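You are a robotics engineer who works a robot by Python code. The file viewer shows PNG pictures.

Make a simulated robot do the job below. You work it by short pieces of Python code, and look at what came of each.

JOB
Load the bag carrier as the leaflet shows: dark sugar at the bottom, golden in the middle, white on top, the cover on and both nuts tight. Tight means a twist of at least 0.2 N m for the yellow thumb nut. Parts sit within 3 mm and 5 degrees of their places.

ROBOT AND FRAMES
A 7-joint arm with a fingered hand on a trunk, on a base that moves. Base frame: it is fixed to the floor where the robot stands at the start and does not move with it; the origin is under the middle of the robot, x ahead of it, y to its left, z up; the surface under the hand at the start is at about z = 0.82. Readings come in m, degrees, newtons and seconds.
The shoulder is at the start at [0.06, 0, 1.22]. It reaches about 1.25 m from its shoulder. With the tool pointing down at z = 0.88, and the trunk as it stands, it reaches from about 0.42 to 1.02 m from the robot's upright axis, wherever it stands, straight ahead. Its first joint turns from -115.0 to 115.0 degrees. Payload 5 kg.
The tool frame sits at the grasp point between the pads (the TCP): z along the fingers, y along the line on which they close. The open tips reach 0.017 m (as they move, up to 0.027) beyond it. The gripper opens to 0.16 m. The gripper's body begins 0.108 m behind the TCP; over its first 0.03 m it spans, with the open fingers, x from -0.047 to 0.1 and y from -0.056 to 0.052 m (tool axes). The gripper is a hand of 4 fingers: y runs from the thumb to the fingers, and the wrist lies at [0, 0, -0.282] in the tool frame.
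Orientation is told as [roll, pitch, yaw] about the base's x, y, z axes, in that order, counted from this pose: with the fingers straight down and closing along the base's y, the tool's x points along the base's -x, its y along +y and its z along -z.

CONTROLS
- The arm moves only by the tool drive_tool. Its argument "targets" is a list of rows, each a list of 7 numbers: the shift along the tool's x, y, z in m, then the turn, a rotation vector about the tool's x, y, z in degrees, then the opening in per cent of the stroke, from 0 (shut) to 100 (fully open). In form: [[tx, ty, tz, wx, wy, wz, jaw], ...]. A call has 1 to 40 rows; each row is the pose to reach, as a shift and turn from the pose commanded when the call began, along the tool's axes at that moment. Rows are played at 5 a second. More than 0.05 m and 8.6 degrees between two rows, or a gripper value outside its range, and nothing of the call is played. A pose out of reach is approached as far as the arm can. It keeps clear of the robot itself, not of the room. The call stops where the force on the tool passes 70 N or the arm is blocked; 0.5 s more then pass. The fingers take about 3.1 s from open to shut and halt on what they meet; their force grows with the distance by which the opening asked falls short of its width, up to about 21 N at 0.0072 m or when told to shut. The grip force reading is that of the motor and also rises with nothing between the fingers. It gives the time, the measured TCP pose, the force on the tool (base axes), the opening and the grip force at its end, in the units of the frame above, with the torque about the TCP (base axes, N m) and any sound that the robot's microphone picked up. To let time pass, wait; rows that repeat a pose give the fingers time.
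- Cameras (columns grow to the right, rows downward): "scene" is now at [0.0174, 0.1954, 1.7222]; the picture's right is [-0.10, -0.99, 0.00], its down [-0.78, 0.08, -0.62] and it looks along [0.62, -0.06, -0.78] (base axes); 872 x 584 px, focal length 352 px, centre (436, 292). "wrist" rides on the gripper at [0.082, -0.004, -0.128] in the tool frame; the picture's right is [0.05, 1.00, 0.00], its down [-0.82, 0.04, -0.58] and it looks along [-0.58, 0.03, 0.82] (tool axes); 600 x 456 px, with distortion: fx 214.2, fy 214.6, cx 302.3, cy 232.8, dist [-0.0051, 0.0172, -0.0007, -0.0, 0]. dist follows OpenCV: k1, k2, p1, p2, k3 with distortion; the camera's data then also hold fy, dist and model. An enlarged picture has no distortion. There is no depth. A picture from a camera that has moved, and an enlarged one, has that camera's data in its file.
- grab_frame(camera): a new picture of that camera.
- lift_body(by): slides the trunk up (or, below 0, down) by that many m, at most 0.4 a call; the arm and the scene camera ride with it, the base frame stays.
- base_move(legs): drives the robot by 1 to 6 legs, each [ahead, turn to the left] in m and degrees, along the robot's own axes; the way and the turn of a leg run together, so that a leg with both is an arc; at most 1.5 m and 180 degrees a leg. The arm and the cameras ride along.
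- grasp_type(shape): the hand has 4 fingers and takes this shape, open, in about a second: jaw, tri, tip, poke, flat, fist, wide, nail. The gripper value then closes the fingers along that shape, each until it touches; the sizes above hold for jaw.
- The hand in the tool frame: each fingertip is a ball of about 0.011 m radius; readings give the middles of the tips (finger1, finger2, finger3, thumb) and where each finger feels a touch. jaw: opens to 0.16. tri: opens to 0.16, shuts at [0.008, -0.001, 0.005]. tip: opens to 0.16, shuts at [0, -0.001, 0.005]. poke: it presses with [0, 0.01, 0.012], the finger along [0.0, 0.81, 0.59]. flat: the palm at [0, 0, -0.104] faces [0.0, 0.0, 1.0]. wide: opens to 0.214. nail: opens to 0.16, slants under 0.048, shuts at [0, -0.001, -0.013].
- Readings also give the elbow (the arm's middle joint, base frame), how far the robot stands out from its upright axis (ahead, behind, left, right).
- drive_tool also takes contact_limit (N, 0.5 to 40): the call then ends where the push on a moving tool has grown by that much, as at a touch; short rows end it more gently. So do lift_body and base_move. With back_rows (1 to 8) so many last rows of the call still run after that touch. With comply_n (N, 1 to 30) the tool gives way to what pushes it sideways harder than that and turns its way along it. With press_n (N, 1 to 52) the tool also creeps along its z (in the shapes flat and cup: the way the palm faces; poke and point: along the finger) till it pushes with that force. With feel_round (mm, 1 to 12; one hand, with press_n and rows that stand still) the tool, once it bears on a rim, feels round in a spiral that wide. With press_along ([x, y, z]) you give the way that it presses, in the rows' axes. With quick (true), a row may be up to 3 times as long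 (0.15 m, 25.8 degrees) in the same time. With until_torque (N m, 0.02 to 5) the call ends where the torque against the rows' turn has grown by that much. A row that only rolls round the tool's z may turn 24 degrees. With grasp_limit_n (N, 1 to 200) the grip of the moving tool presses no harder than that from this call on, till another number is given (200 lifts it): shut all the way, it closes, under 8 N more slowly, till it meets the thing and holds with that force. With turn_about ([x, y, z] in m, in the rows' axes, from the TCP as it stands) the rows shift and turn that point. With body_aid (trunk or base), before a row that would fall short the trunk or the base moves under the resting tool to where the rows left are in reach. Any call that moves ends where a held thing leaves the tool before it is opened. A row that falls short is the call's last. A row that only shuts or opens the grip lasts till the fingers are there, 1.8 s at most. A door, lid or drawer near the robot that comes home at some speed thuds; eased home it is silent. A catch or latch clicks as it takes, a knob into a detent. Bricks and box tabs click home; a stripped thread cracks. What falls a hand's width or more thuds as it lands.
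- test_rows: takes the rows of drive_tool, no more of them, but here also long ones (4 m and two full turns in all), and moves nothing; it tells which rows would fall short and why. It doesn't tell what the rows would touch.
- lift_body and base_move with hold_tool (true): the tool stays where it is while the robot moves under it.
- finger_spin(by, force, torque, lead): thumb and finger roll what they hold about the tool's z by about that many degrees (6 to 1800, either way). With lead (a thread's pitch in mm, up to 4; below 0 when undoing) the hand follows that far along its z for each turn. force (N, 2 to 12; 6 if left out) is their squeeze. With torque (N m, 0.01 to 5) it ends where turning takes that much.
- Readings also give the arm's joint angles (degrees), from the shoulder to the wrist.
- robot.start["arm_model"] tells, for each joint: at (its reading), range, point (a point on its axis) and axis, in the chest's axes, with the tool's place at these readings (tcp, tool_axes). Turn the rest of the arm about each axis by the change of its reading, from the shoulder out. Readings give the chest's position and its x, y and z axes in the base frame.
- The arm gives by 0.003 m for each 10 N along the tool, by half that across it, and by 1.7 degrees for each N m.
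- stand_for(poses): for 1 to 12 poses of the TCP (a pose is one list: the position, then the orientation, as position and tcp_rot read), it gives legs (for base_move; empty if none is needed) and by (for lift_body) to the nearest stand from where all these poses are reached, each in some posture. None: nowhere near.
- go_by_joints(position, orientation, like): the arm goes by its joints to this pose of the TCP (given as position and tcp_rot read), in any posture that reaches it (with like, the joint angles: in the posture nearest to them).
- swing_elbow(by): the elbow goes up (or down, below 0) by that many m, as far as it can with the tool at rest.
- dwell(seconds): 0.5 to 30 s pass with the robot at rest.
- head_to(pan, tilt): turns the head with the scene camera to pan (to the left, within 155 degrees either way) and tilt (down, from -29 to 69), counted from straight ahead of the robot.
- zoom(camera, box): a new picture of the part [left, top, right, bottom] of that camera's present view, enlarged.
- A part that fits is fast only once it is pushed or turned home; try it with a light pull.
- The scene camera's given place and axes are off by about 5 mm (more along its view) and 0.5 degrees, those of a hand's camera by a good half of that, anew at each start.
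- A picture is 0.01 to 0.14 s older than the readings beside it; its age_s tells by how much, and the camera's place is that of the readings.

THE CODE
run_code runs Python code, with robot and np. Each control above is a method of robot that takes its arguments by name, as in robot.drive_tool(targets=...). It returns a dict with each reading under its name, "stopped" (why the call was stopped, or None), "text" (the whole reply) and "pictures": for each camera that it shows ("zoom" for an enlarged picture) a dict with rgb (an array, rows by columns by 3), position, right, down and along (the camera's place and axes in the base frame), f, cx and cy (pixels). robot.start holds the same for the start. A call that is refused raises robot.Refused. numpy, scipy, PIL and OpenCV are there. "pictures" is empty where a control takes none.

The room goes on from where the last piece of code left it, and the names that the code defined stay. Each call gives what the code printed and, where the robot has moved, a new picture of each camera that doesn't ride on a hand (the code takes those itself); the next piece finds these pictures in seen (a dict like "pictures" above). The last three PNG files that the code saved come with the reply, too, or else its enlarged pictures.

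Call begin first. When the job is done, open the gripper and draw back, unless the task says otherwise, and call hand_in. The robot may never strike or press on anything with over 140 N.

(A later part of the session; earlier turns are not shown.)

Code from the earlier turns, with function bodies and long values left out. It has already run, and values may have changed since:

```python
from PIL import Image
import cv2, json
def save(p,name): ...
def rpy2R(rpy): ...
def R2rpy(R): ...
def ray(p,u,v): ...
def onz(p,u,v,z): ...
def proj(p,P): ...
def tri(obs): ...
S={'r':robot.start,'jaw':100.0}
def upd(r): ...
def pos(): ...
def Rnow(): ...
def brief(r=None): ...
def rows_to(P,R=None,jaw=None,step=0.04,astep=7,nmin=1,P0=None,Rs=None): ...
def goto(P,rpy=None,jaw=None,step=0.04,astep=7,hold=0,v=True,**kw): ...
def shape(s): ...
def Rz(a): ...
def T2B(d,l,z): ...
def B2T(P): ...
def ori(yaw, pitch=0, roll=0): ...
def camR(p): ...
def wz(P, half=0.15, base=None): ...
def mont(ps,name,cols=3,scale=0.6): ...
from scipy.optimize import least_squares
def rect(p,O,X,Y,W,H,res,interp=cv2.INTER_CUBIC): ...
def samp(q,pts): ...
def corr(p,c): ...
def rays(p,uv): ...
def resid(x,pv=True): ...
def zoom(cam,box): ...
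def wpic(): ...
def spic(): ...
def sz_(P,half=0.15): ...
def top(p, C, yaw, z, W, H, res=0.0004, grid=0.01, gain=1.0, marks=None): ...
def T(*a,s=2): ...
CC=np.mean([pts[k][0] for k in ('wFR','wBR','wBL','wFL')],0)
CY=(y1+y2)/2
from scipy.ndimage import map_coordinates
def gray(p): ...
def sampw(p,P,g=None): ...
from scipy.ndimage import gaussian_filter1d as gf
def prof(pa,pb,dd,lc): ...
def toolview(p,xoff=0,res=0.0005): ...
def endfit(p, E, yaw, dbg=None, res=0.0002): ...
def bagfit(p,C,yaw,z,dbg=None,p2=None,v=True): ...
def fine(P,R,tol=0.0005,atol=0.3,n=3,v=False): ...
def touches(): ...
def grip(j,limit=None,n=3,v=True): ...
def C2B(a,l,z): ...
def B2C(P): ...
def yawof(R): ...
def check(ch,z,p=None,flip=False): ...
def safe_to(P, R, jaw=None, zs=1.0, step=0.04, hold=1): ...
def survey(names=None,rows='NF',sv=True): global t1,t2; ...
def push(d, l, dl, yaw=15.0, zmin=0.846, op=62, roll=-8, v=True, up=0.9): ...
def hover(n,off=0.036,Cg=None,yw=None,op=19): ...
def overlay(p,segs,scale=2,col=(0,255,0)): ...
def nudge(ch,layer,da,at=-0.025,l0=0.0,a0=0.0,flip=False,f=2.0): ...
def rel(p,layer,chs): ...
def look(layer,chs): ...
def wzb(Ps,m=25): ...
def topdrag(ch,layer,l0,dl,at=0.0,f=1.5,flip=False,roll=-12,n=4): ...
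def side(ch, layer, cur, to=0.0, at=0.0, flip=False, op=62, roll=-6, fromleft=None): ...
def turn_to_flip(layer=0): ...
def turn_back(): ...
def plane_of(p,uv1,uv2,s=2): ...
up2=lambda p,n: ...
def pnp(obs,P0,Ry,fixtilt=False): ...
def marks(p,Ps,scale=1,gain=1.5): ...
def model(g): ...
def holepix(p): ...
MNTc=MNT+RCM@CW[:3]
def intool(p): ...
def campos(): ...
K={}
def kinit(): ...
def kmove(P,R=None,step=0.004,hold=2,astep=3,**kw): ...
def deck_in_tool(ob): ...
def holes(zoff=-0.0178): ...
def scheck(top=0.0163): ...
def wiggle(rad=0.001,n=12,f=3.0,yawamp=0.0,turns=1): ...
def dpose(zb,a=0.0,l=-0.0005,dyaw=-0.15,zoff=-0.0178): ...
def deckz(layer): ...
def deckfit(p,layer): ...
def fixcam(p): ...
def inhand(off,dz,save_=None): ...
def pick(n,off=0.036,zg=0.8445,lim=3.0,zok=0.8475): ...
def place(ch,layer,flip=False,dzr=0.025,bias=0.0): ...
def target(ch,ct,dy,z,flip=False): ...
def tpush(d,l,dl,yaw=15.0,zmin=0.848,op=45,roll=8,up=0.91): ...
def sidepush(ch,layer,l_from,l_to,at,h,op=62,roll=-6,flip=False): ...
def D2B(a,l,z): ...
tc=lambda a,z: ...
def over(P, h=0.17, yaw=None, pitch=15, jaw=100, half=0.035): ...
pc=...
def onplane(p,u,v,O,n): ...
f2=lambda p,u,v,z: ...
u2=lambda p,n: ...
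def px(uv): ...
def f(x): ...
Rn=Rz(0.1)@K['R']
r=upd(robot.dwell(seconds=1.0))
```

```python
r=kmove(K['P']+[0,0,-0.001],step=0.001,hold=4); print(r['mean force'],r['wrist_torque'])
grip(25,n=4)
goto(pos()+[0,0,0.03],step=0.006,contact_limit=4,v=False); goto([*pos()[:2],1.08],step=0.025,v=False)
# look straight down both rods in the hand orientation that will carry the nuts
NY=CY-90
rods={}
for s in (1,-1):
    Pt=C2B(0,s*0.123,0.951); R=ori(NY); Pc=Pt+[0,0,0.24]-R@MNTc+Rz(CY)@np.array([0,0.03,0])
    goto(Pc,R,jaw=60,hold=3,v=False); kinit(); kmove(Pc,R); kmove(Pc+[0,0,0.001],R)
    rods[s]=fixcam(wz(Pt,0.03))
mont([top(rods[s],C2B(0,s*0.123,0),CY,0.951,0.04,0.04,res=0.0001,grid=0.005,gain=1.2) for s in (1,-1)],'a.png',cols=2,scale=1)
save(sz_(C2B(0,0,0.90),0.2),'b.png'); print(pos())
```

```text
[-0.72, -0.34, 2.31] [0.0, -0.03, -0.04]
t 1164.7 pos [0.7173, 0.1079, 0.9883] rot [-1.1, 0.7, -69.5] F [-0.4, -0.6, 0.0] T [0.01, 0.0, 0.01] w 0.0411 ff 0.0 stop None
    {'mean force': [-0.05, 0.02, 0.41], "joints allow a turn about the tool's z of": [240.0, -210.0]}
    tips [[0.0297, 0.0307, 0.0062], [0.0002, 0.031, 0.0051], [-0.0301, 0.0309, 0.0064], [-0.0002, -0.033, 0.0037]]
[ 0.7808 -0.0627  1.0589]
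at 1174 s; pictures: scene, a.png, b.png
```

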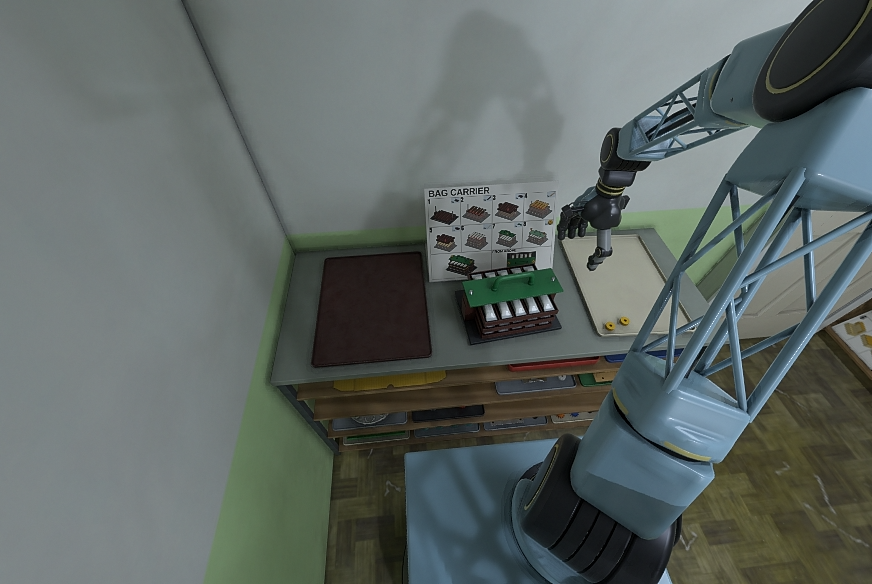

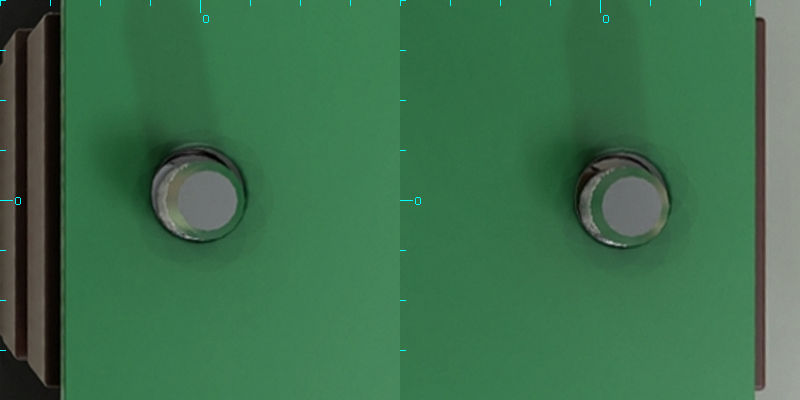

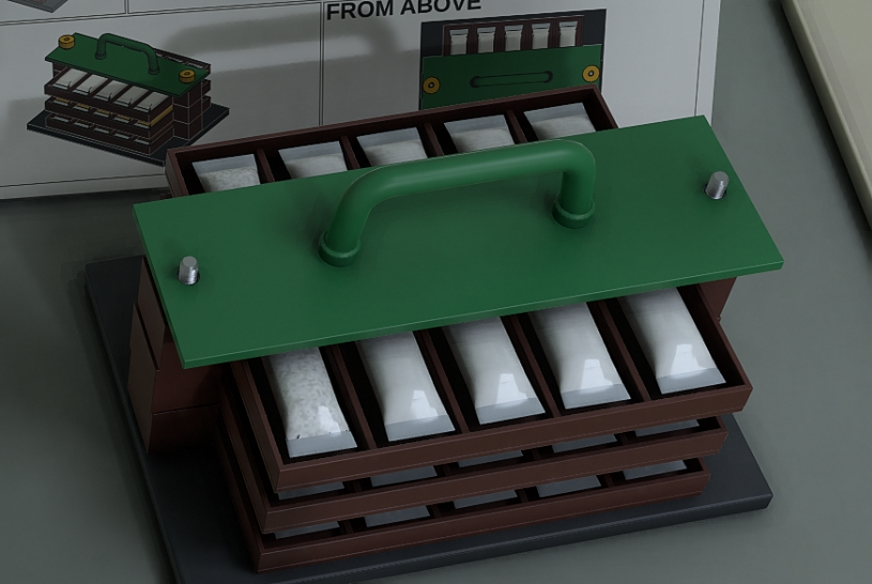

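```python
def nutfit(p,C,z,dbg=None,res=0.0001):
    # centre of the dark bore in the yellow top face
    C=np.array([C[0],C[1],z]); W=0.04
    O=C+np.array([-W/2,-W/2,0]); im,_=rect(p,O,np.array([1.,0,0]),np.array([0,1.,0]),W,W,res,cv2.INTER_LINEAR)
    f=cv2.GaussianBlur(im.astype(np.float32),(0,0),1.2); yl=f[...,0]+f[...,1]-2*f[...,2]
    yy,xx=np.mgrid[-80:81,-80:81]; rr=np.hypot(xx,yy)*res
    tp=np.where(rr<0.0042,-1.0,1.0).astype(np.float32)
    sc=cv2.matchTemplate(yl,tp,cv2.TM_CCOEFF_NORMED); _,mx,_,loc=cv2.minMaxLoc(sc); c=np.array(loc,float)+80
    pts=[]
    for a_ in np.linspace(0,2*np.pi,48,endpoint=False):
        r_=np.arange(28,58,0.5); pr=map_coordinates(yl,[c[1]+r_*np.sin(a_),c[0]+r_*np.cos(a_)],order=1); k=np.argmax(np.gradient(pr)); pts.append(c+r_[k]*np.array([np.cos(a_),np.sin(a_)]))
    pts=np.array(pts); s=least_squares(lambda x:np.linalg.norm(pts-x[:2],axis=1)-x[2],[*c,42],loss='soft_l1').x
    if dbg is not None:
        im=np.ascontiguousarray(im); cv2.circle(im,(int(s[0]),int(s[1])),int(s[2]),(0,255,255),1); cv2.circle(im,(int(s[0]),int(s[1])),130,(0,255,255),1); dbg.append(im)
    return O+np.array([s[0]*res,s[1]*res,0]),2*s[2]*res,mx
n2=pc['n2'][0].copy(); Rn=ori(-31)
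goto([n2[0],n2[1],1.0],Rn,v=False); shape('tip')
goto([n2[0],n2[1],0.90],Rn,jaw=21,hold=3,v=False)
while S['r']['grip_width']>0.037: goto(pos(),hold=2,v=False)
kinit(); kmove([n2[0],n2[1],0.875],Rn,step=0.008); kmove([n2[0],n2[1],0.868],Rn)
p=fixcam(wz(n2,0.07)); dbg=[]; print(nutfit(p,n2,0.8397,dbg),n2); save(p,'a.png'); mont(dbg,'b.png',cols=1,scale=1); print(S['r']['fingertips'])
```

```text
(array([ 0.7262, -0.2549,  0.8397]), np.float64(0.008366682490575018), 0.8829494714736938) [ 0.7266 -0.254   0.8396]
[[0.0304, 0.1222, -0.012], [0.001, 0.0268, 0.0059], [-0.0296, 0.1252, -0.0147], [-0.0002, -0.0298, 0.0043]]
at 1182 s; pictures: scene, a.png, b.png
```

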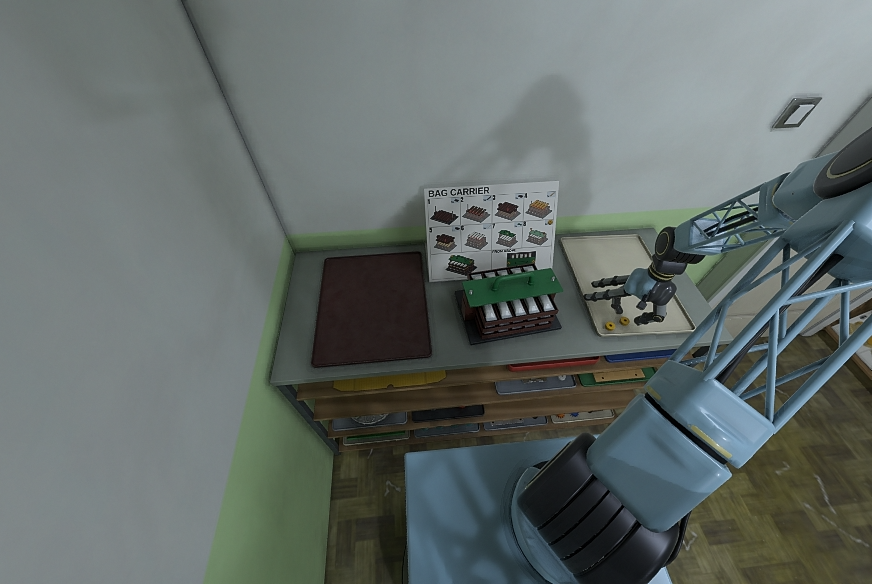

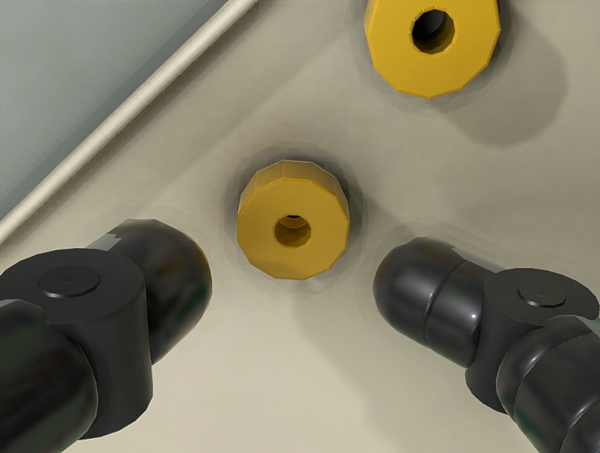

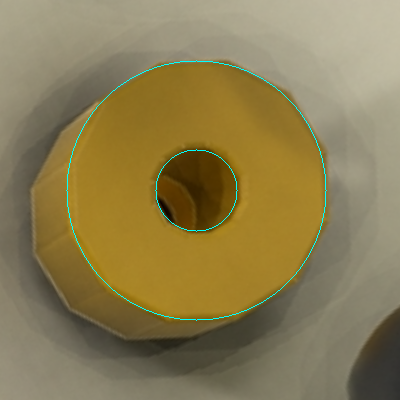

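```python
n1=pc['n1'][0].copy(); ims=[]
for n_ in (n2,n1):
    for off in (0.0,-0.07):
        R=ori(-31,0); Pc=n_+[0,0,0.175]-R@MNTc+Rz(-31)@np.array([off,0,0])
        goto(Pc,R,hold=2,v=False); kinit(); p=fixcam(wz(n_,0.025)); ims.append(top(p,n_,-31,0.8397,0.04,0.04,res=0.0001,grid=0,gain=1.3))
mont(ims,'a.png',cols=2,scale=1)
```

```text
at 1186 s; pictures: scene, a.png
```

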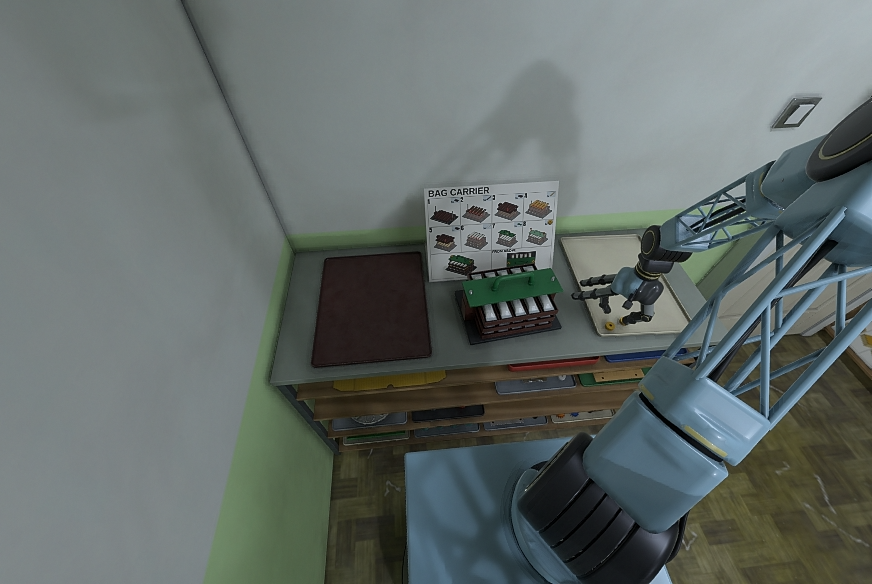

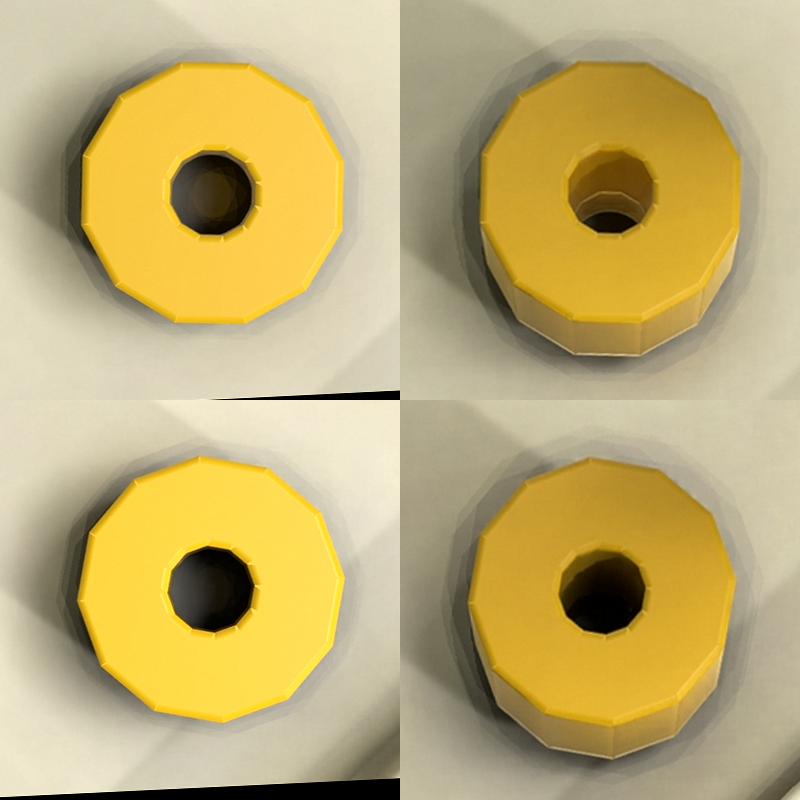

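```python
n2=np.array([0.7263,-0.2546,0.8397])
goto([n2[0],n2[1],0.885],Rn,hold=2,v=False); kinit()
kmove([n2[0],n2[1],0.87],Rn); kmove([n2[0],n2[1],0.862],Rn)
p=fixcam(wz(n2,0.07)); c_,dia,q=nutfit(p,n2,0.8397); print(c_,dia,q)
r=kmove([c_[0],c_[1],0.8415],Rn,step=0.003,contact_limit=2.5); brief(r); print(K['P'])
grip(0,6,n=4)
def nut_in_tool(zt,name=None):
    p=intool(zoom('wrist',[255,165,345,233])); dbg=[]
    c,dia,q=nutfit(p,[0,0],zt,dbg); print('nut in tool',c*1000,'bore %.2f q %.2f'%(dia*1000,q))
    if name: mont([p['rgb'],dbg[0]],name,cols=2,scale=1)
    return c
NT=nut_in_tool(K['P'][2]-0.8397,'a.png')
kmove(K['P']+[0,0,0.02],step=0.004)
NT=nut_in_tool(NT[2],'b.png'); brief()
```

```text
[ 0.7257 -0.2549  0.8397] 0.008372752716834934 0.8438680171966553
t 1191.5 pos [0.7271, -0.2565, 0.8442] rot [0.5, -0.1, -31.0] F [0.6, -0.1, 1.6] T [-0.05, 0.04, 0.01] w 0.0331 ff 0.0 stop stopped in row 9: the force on the tool changed by as much as was asked; the commanded pose now lies on the row's line, as far along as the tool got
    {'touch': [None, None, None, [0.0001, -0.0327, 0.0183]], "joints allow a turn about the tool's z of": [310.0, -140.0], 'stopped in row 9': "the force on the tool changed by as much as was asked; the commanded pose now lies on the row's line, as far along as the tool got"}
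[ 0.7269 -0.256   0.8435]
t 1193.4 pos [0.7272, -0.2564, 0.8441] rot [0.6, -0.1, -31.0] F [0.4, -0.4, 0.5] T [0.02, 0.0, -0.02] w 0.0233 ff 6.2 stop None
    {'mean force': [0.0, -0.19, 0.87], 'touch': [None, [0.0008, 0.0119, 0.0068], None, [-0.0001, -0.015, 0.0046]], "joints allow a turn about the tool's z of": [310.0, -140.0]}
    tips [[0.0303, 0.1078, -0.0019], [0.0001, 0.0199, 0.006], [-0.0302, 0.1023, 0.0017], [0.0001, -0.0252, 0.0045]]
nut in tool [ 0.4628 -0.961   3.8051] bore 8.55 q 0.48
nut in tool [ 0.3408 -0.834   3.8051] bore 8.57 q 0.73
t 1195.1 pos [0.7279, -0.256, 0.8646] rot [0.6, -0.1, -31.0] F [-0.1, -0.7, -0.5] T [0.0, -0.01, 0.02] w 0.0233 ff 6.1 stop None
    {'mean force': [0.17, -0.17, -0.47], 'touch': [None, [0.0002, 0.0121, 0.0059], None, [-0.0004, -0.0138, 0.004]], "joints allow a turn about the tool's z of": [310.0, -140.0]}
at 1195 s; pictures: scene, a.png, b.png
```

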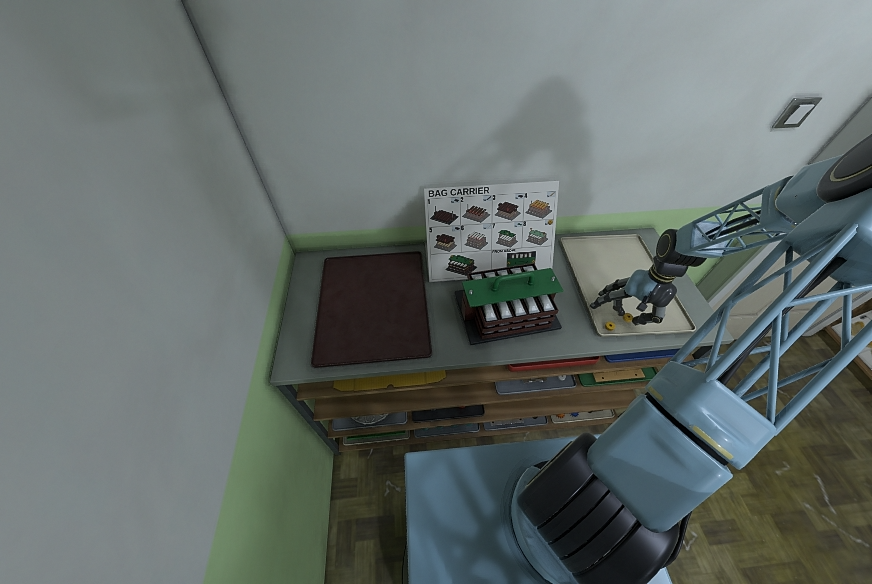

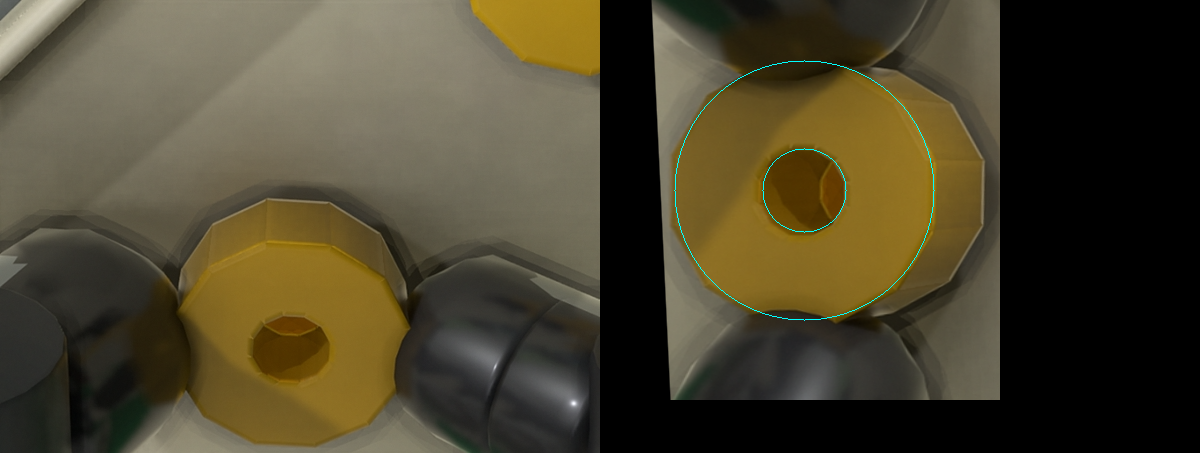

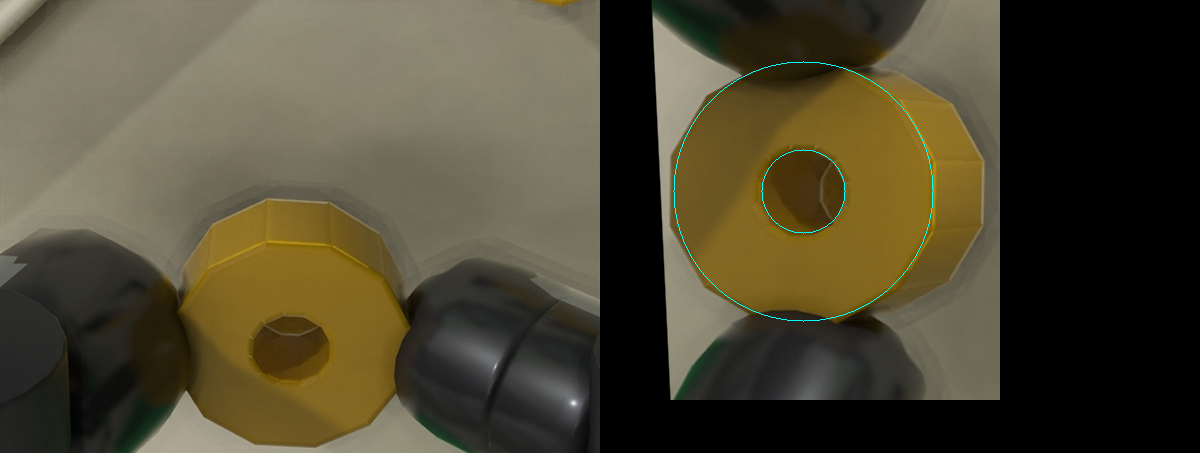

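```python
def rodfit(p,C,dbg=None,res=0.00005):
    # flat grey top (6 mm) of the rod in a picture rectified at the tip's height
    W=0.02; O=np.array(C)+np.array([-W/2,-W/2,0]); im,_=rect(p,O,np.array([1.,0,0]),np.array([0,1.,0]),W,W,res,cv2.INTER_LINEAR)
    f=cv2.GaussianBlur(im.astype(np.float32),(0,0),1.5)
    gx=cv2.Sobel(f,cv2.CV_32F,1,0); gy=cv2.Sobel(f,cv2.CV_32F,0,1); g=np.sqrt((gx**2+gy**2).sum(2)); g=np.minimum(g,np.percentile(g,93))
    yy,xx=np.mgrid[-70:71,-70:71]; rr=np.hypot(xx,yy)*res*1000
    ring=(abs(rr-3.0)<0.15).astype(np.float32); disc=(rr<2.6).astype(np.float32)
    sc=cv2.filter2D(g,-1,ring/ring.sum()-1.5*disc/disc.sum()); sc[:70]=-9;sc[-70:]=-9;sc[:,:70]=-9;sc[:,-70:]=-9
    _,mx,_,loc=cv2.minMaxLoc(sc)
    if dbg is not None:
        im=np.ascontiguousarray(im); cv2.circle(im,loc,60,(255,0,0),1); dbg.append(im)
    return O+np.array([loc[0]*res,loc[1]*res,0])
goto([*pos()[:2],1.04],step=0.02,v=False)
Rr=ori(NY); RL=C2B(0,0.1225,0.951)
goto([RL[0],RL[1],1.04],Rr,step=0.025,hold=2,v=False); kinit()
def rod_obs(RP,offs):
    out=[];dbg=[]
    for dx,z in offs:
        kmove(np.array([RP[0],RP[1],z])+Rr[:,0]*dx,Rr,step=0.008)
        p=fixcam(wz(RP,0.03)); e=rodfit(p,RP,dbg); out.append(e); print('rod',B2C(e)*1000)
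    return np.array(out),dbg
o,dbg=rod_obs(RL,[(0,1.02),(0,1.01),(-0.02,0.995),(-0.02,0.985)]); mont(dbg,'a.png',cols=4,scale=0.75)
NT=nut_in_tool(NT[2],'b.png'); brief()
```

```text
rod [ -0.4447 121.7602 951.    ]
rod [ -1.1265 121.3793 951.    ]
rod [ -0.2721 121.3726 951.    ]
rod [ -0.4159 121.6956 951.    ]
nut in tool [0.0336 0.1026 3.8051] bore 8.66 q 0.94
t 1206.9 pos [0.6806, 0.1967, 0.9849] rot [0.1, -0.1, -69.2] F [-0.8, 0.0, -0.2] T [-0.01, -0.05, 0.02] w 0.0229 ff 6.0 stop None
    {'mean force': [0.28, -0.15, -0.52], 'touch': [None, [-0.0006, 0.013, 0.0058], None, [0.0001, -0.0126, 0.0039]], "joints allow a turn about the tool's z of": [230.0, -220.0]}
at 1207 s; pictures: scene, a.png, b.png
```

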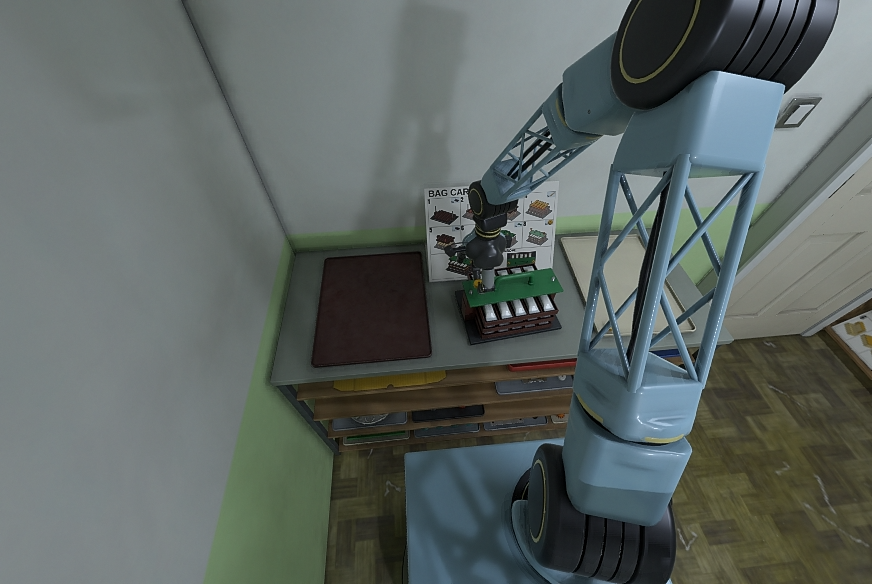

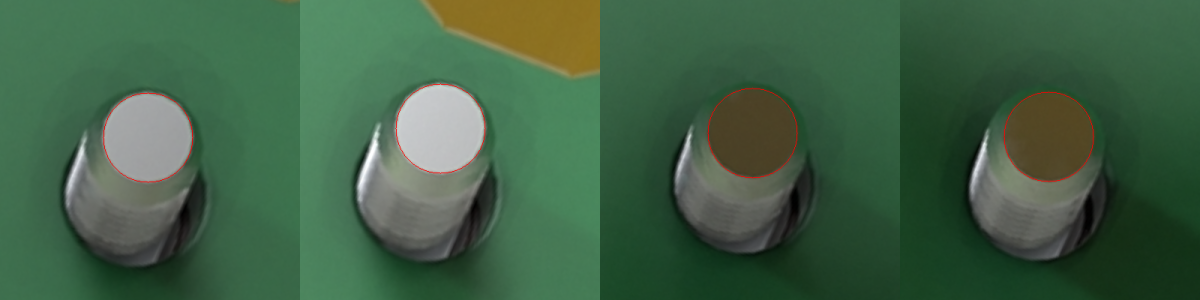

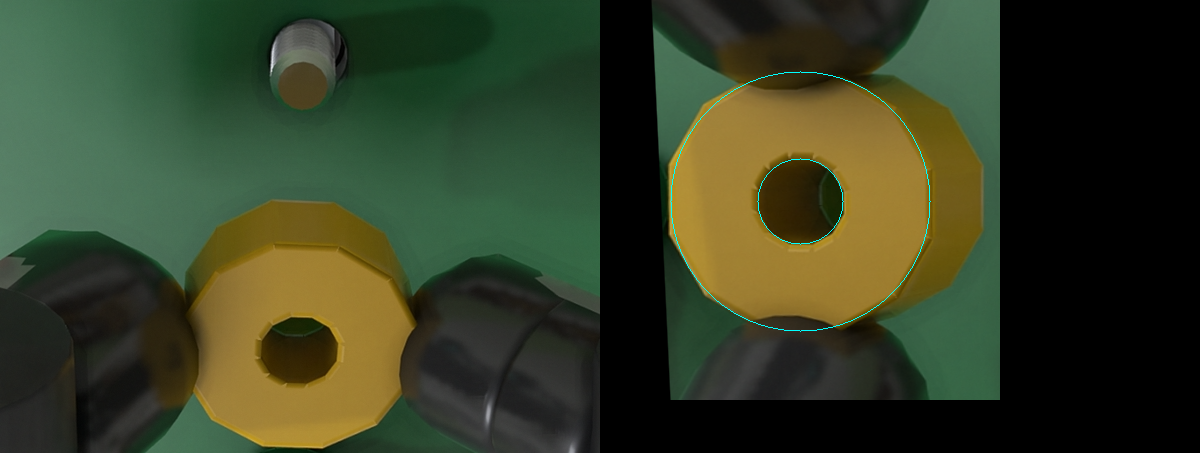

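```python
RL=o.mean(0); NT[0]+=0.0003
def npose(RP,z): 
    P=np.array([RP[0],RP[1],0])-Rr@np.array([NT[0],NT[1],0]); P[2]=z; return P
kmove(npose(RL,0.985),Rr); kmove(npose(RL,0.980),Rr); kmove(npose(RL,0.976),Rr); print(B2C(K['P'])*1000,S['r']['tcp_rot'])
save(sz_(RL+[0,0,0.01],0.05),'a.png')
r=kmove(npose(RL,0.958),Rr,step=0.0015,hold=0,contact_limit=2.0); brief(r); print(B2C(K['P'])*1000)
r=upd(robot.dwell(seconds=0.5)); print(r['mean force'])
save(sz_(RL+[0,0,0.01],0.05),'b.png'); nut_in_tool(NT[2],'c.png')
```

```text
[ -0.5909 121.3555 975.9795] [0.0, 0.1, -69.2]
t 1212.6 pos [0.6739, 0.2148, 0.9652] rot [0.0, 0.1, -69.2] F [0.9, -0.5, 0.7] T [-0.02, -0.03, -0.01] w 0.0233 ff 6.6 stop stopped in row 9: the force on the tool changed by as much as was asked; the commanded pose now lies on the row's line, as far along as the tool got
    {'touch': [None, [0.0002, 0.0129, 0.0062], None, [0.0005, -0.0131, 0.0036]], "joints allow a turn about the tool's z of": [230.0, -230.0], 'stopped in row 9': "the force on the tool changed by as much as was asked; the commanded pose now lies on the row's line, as far along as the tool got"}
[ -0.1117 121.6514 964.5918]
[1.3, -0.15, 0.31]
nut in tool [-0.2943  0.0974  3.8051] bore 8.62 q 0.94
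at 1213 s; pictures: scene, a.png, b.png, c.png
```

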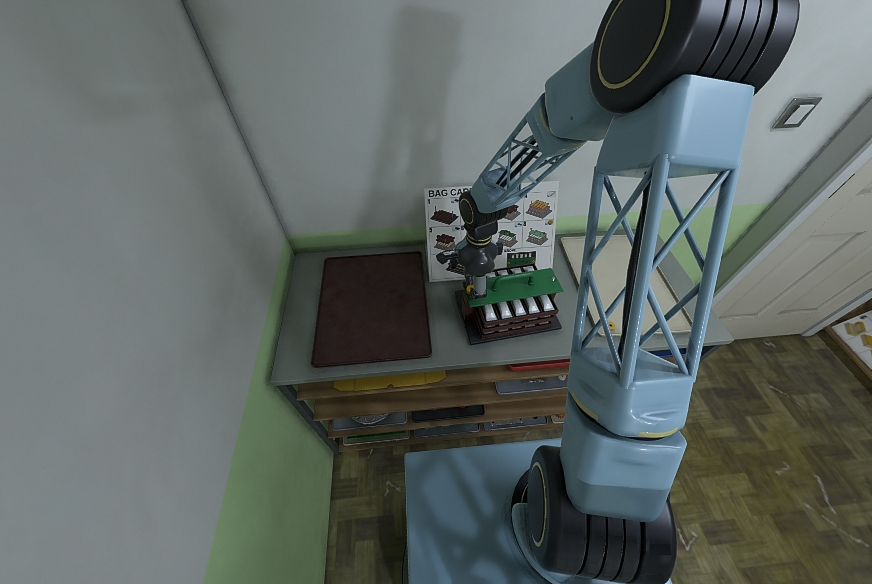

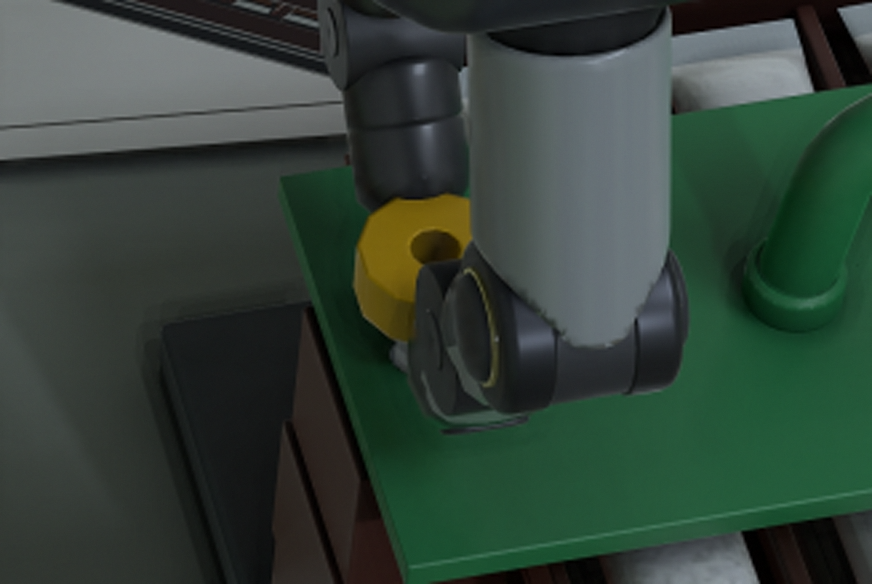

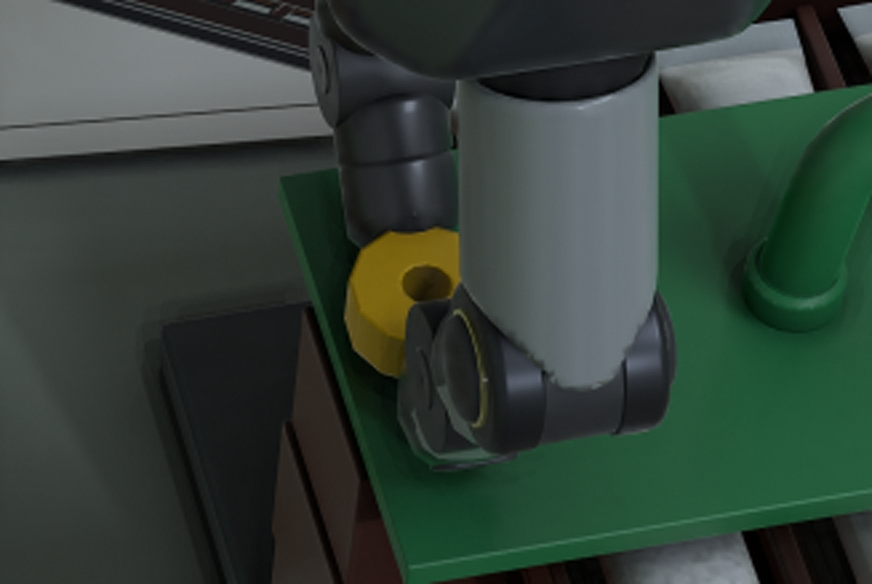

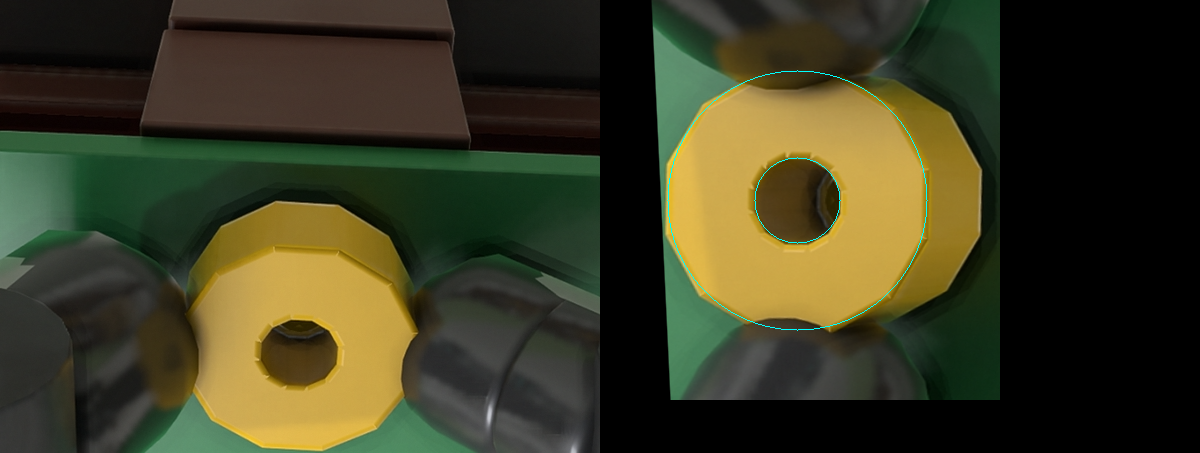

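```python
rows=[[0,0,0,0,0,-8.0*k,0] for k in range(1,6)]+[[0,0,0,0,0,-40.0,0]]*2
r=upd(robot.drive_tool(targets=rows,press_n=2.0)); brief(r); kinit(); print(B2C(K['P'])*1000)
def nutstate(name):
    p=intool(zoom('wrist',[255,165,345,233])); dbg=[]
    c,dia,q=nutfit(p,[0,0],0.004,dbg); print('nut in tool',c*1000,'bore %.2f q %.2f'%(dia*1000,q),'TCP',B2C(K['P'])*1000)
    mont([p['rgb'],sz_(RPc+[0,0,0.005],0.05)['rgb'][64:520,136:736]],name,cols=2,scale=1); return c
RPc=RL
nutstate('a.png')
r=upd(robot.finger_spin(by=360,force=6,torque=0.12,lead=1.25)); print(r['text']); kinit()
nutstate('b.png')
```

```text
t 1214.8 pos [0.673, 0.2145, 0.965] rot [0.2, -0.2, -29.2] F [3.1, 1.8, 3.8] T [0.04, -0.03, -0.06] w 0.0214 ff 6.2 stop None
    {'mean force': [2.68, 0.86, 2.33], 'touch': [None, [0.0007, 0.0141, 0.0076], None, [0.0012, -0.0136, 0.004]], "joints allow a turn about the tool's z of": [270.0, -190.0]}
[ -0.0665 121.1396 964.319 ]
nut in tool [-0.2218  0.9009  4.    ] bore 8.66 q 0.84 TCP [ -0.0665 121.1396 964.319 ]
time_s: 1243.9
position: [0.6733, 0.2083, 0.9686]
tcp_rot: [0.4, 0.0, -141.5]
wrist_force: [1.3, 0.6, -0.3]
mean force: [0.56, -0.06, 0.36]
wrist_torque: [-0.02, 0.0, 0.08]
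grip_width: 0.0264
finger_force: 0.1
shape: tip
fingertips: [[0.0297, 0.0944, 0.0047], [0.0006, 0.0237, 0.0073], [-0.0292, 0.0961, 0.0041], [0.0, -0.0286, 0.0042]]
touch: [-, -, [-0.0404, 0.0863, -0.019], -]
joint angles: [-7.2, 31.0, -4.5, 119.0, 4.1, 29.9, 65.8]
elbow: [0.4112, 0.1396, 1.6263]
trunk travel left (down, up): [-0.577, 0.413]
robot x, y, heading: [0.0801, 0.0245, 14.4]
stands out: [0.721, 0.31, 0.35, 0.35]
chest position: [0.0783, 0.0199, 1.2198]
chest axes: [[0.968, 0.251, -0.0001], [-0.251, 0.968, -0.0001], [0.0001, 0.0001, 1.0]]
head pan, tilt: [-5.7, 51.6]
fingers rolled: 192.0
strokes: 5
stopped: the twist at the wrist rose to the torque asked for
nut in tool [-2.6043 -3.0951  4.    ] bore 8.36 q 0.95 TCP [ -2.5228 115.6679 968.2991]
at 1244 s; pictures: scene, a.png, b.png
```

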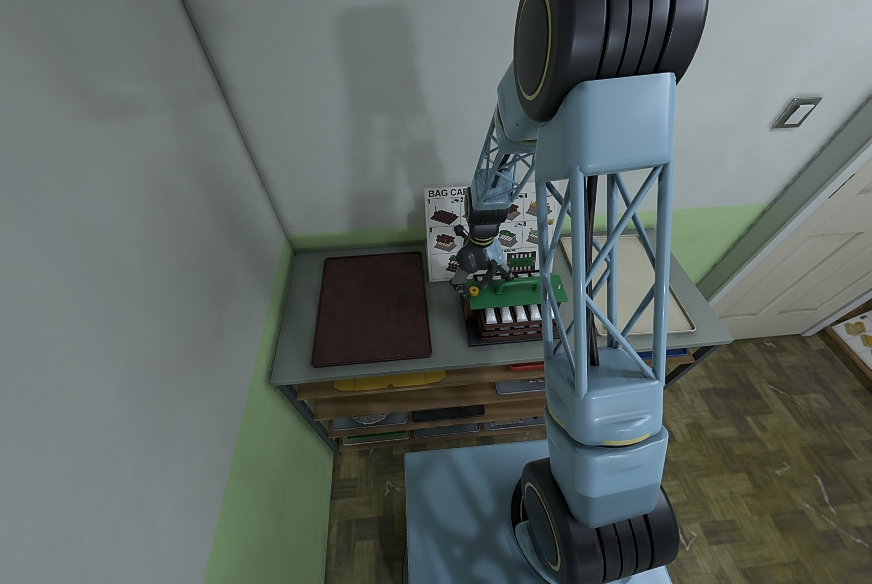

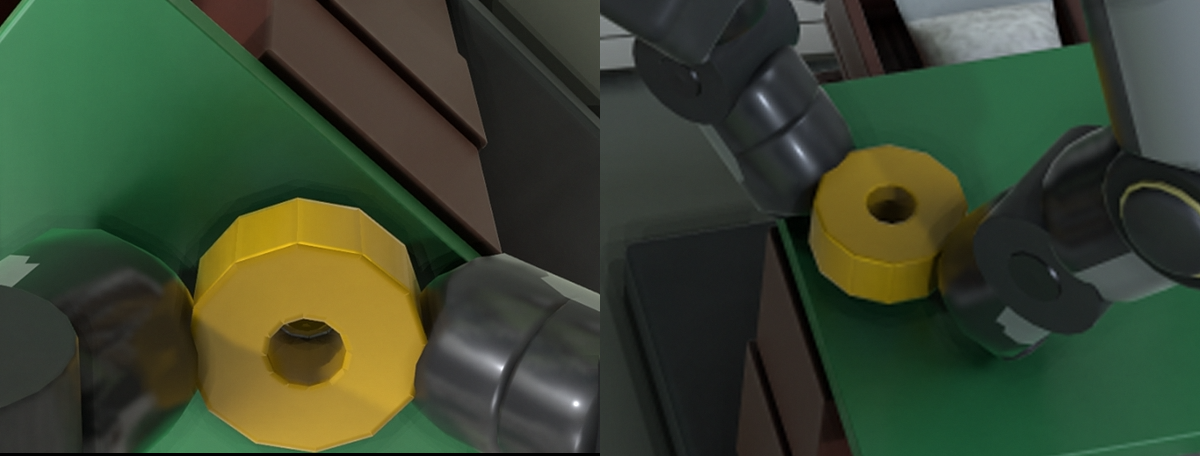

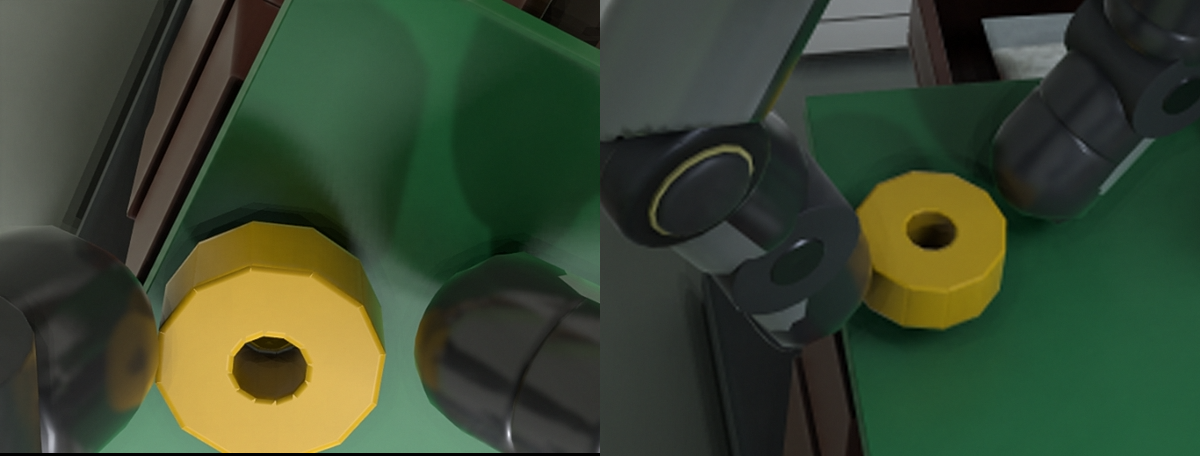

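```python
rows=[[0,0,0,0,0,-5.0*k,20] for k in range(1,6)]
r=upd(robot.drive_tool(targets=rows+[rows[-1]]*2,turn_about=[-0.0026,-0.0025,0],contact_limit=4)); S['jaw']=20; brief(r); print(r['fingertips'])
grip(26,n=2)
goto(pos()+[0,0,0.03],step=0.005,contact_limit=3); goto([*pos()[:2],1.08],step=0.02,v=False)
goto(C2B(0,0.04,1.10),ori(-40),astep=8,v=False); shape('jaw')
goto(C2B(0.035,0,1.11),ori(CY,20),astep=8,hold=3,v=False); kinit()
pl=fixcam(wz(C2B(0,0,0.92),0.2)); save(pl,'a.png')
Image.fromarray(top(pl,CC,CY,0.9206,0.34,0.26,gain=1.2)).save('b.png'); save(sz_(C2B(0,0,0.89),0.2),'c.png')
```

```text
t 1245.7 pos [0.6727, 0.2104, 0.9691] rot [0.5, -0.1, -116.4] F [-0.4, 1.1, 0.1] T [0.0, -0.02, -0.03] w 0.0315 ff 0.0 stop None
    {'mean force': [-0.34, 0.51, 0.04], 'touch': [None, None, None, [0.0001, -0.0165, 0.0063]], "joints allow a turn about the tool's z of": [180.0, -270.0]}
[[0.0304, 0.125, -0.0145], [-0.0006, 0.0271, 0.006], [-0.0304, 0.1233, -0.0125], [0.0, -0.0286, 0.0042]]
t 1246.4 pos [0.6729, 0.2101, 0.9691] rot [0.5, -0.1, -116.5] F [-0.4, 0.1, 0.4] T [0.0, -0.01, 0.01] w 0.0428 ff 0.1 stop None
    {'mean force': [-0.48, 0.38, 0.08], "joints allow a turn about the tool's z of": [180.0, -270.0]}
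    tips [[0.0304, 0.125, -0.0145], [0.001, 0.0306, 0.0055], [-0.0304, 0.1233, -0.0125], [-0.0004, -0.0342, 0.0041]]
t 1248.3 pos [0.6726, 0.2103, 0.9986] rot [0.5, -0.1, -116.5] F [0.7, 0.1, 0.0] T [0.01, 0.02, 0.02] w 0.0429 ff 0.0 stop None
    {"joints allow a turn about the tool's z of": [180.0, -270.0]}
at 1256 s; pictures: scene, a.png, b.png, c.png
```

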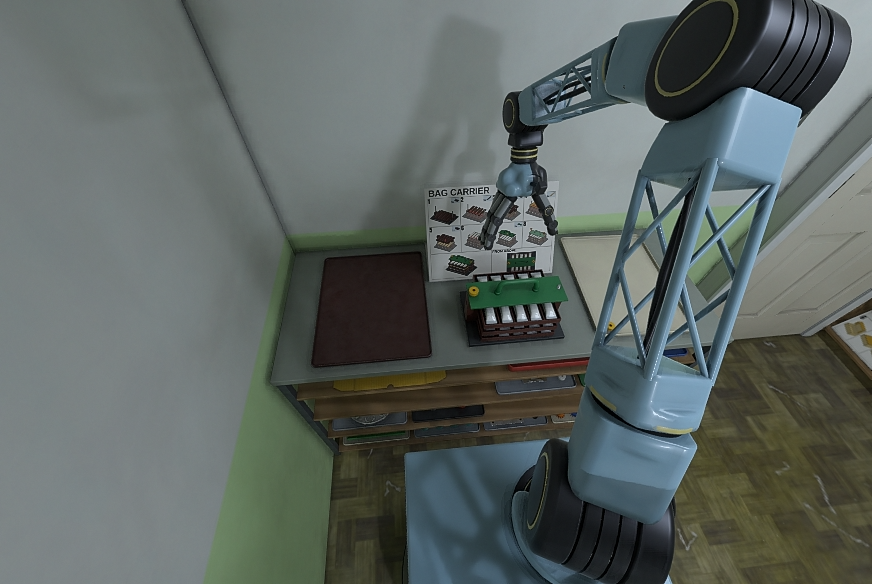

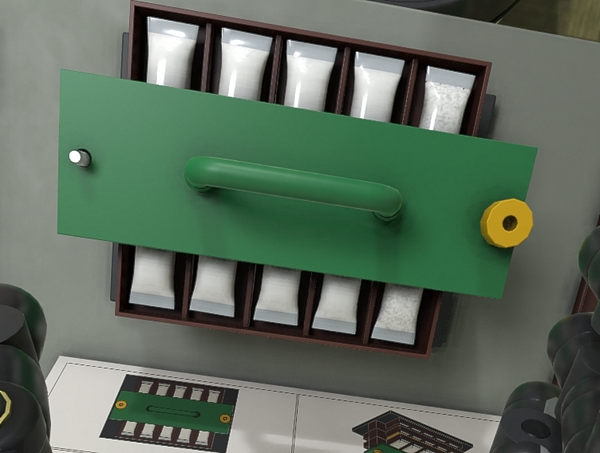

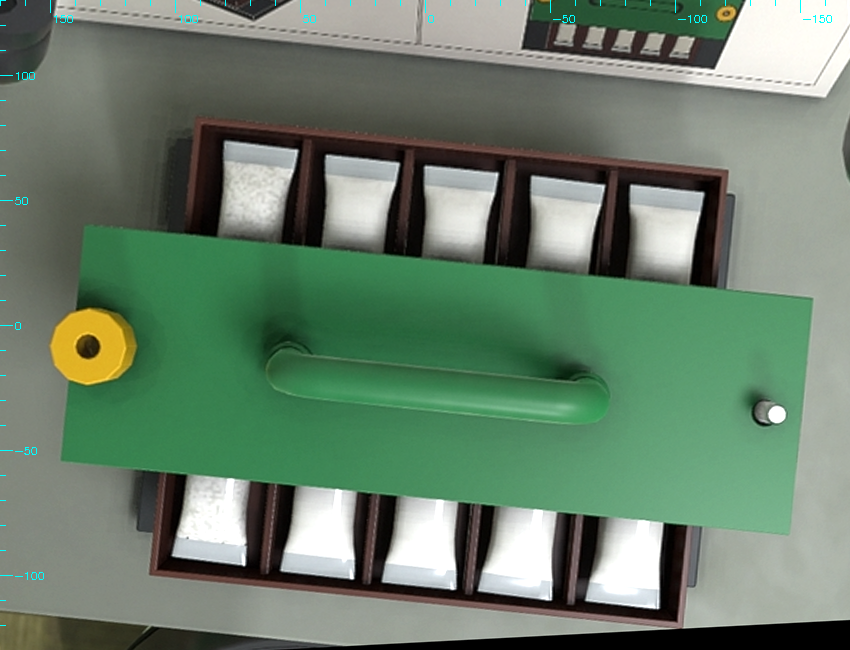

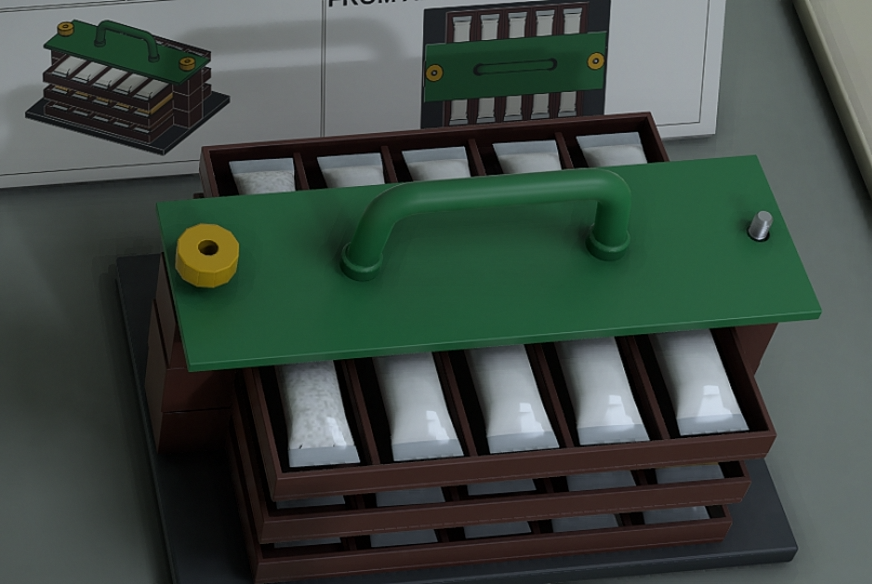

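```python
CC_old,CY_old=CC.copy(),CY
CC=C2B(-0.0195,-0.0055,0.852); CY=CY-5.6
def deckfit2(p,layer=2):
    z=deckz(layer); g=cv2.GaussianBlur(p['rgb'][...,0].astype(np.float32),(0,0),0.6); ss=np.arange(-0.004,0.004,0.0001)
    from scipy.signal import find_peaks
    def edge(fn,ts,c):
        sg=np.sign(c); P=np.array([[fn(c+sg*s,t) for t in ts] for s in ss]).reshape(-1,3); q=proj(p,P)
        pr=map_coordinates(g,[q[:,1],q[:,0]],order=1).reshape(len(ss),-1).mean(1); d=np.gradient(gf(pr,1.5))
        pk,_=find_peaks(d,height=0.3*d.max()); k=pk[0] if len(pk) else np.argmax(d)
        w=np.clip(d-0.5*d[k],0,None)*(abs(np.arange(len(d))-k)<8); return c+sg*(ss*w).sum()/w.sum()
    A=lambda s,t:C2B(s,t,z); Lf=lambda s,t:C2B(t,s,z)
    f=[edge(A,np.arange(t-0.012,t+0.012,0.001),-0.0895) for t in (-0.063,0.063)]; b=[edge(A,np.arange(t-0.012,t+0.012,0.001),0.0895) for t in (-0.063,0.063)]
    r_=[edge(Lf,np.arange(t-0.008,t+0.008,0.001),-0.1045) for t in (-0.072,0.072)]; l_=[edge(Lf,np.arange(t-0.008,t+0.008,0.001),0.1045) for t in (-0.072,0.072)]
    a=np.mean(f+b); l=np.mean(r_+l_); th=(-(f[1]-f[0]+b[1]-b[0])/0.252+(r_[1]-r_[0]+l_[1]-l_[0])/0.288)/2
    print('deck: along %.1f across %.1f yaw %.2f inner %.1f x %.1f'%(a*1000,l*1000,np.degrees(th),(np.mean(b)-np.mean(f))*1000,(np.mean(l_)-np.mean(r_))*1000))
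    return a,l,th
deckfit=deckfit2
def refit():
    global CC,CY
    goto(C2B(0.035,0,1.11),ori(CY,20),jaw=100,hold=3,v=False); kinit(); kmove(K['P']+[0,0,0.002])
    p=fixcam(wz(C2B(0,0,0.92),0.18))
    for i in range(2):
        a,l,th=deckfit2(p); CC=C2B(a,l,0.852); CY=CY+np.degrees(th)
    rel(p,2,[-2,-1,0,1,2]); print(CC,CY,'moved',np.linalg.norm((CC-CC_old)[:2]),CY-CY_old); return p
pl=refit(); save(pl,'c.png')
goto(C2B(0,0.225,1.08),ori(CY-90),astep=8,v=False)
goto(C2B(0,0.225,0.90),ori(CY-90),step=0.015,hold=2,contact_limit=4); kinit()
pv=fixcam(wz(C2B(0,0.123,0.95),0.035)); Image.fromarray(cv2.resize(pv['rgb'][::-1,::-1],None,fx=1.6,fy=1.6)).save('a.png'); print(B2C(pv['position']))
goto([*pos()[:2],1.06],step=0.025,v=False)
```

```text
deck: along 1.0 across -0.4 yaw -0.08 inner 179.2 x 209.2
deck: along 0.0 across -0.0 yaw -0.00 inner 179.2 x 209.2
deck: along -0.0 across 0.0 yaw -0.00 inner 179.2 x 209.2
  channel -2 vs deck: along -1.5 across -0.3 yaw -0.43
  channel -1 vs deck: along -2.2 across -0.1 yaw -1.63
  channel  0 vs deck: along -2.0 across -0.6 yaw -0.13
  channel  1 vs deck: along -1.8 across -1.5 yaw -0.52
  channel  2 vs deck: along -0.4 across -0.5 yaw -1.51
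[0.7021 0.0892 0.852 ] 15.327648026507415 moved 0.019480757373164466 -5.6754955992562195
t 1269.4 pos [0.6426, 0.3055, 0.9003] rot [0.1, 0.1, -74.5] F [0.5, -0.4, -0.9] T [0.01, -0.03, -0.01] w 0.1601 ff 0.0 stop None
    {'mean force': [0.05, 0.13, -0.46], "joints allow a turn about the tool's z of": [220.0, -240.0]}
[-0.003   0.3068  1.0332]
at 1271 s; pictures: scene, c.png, a.png
```

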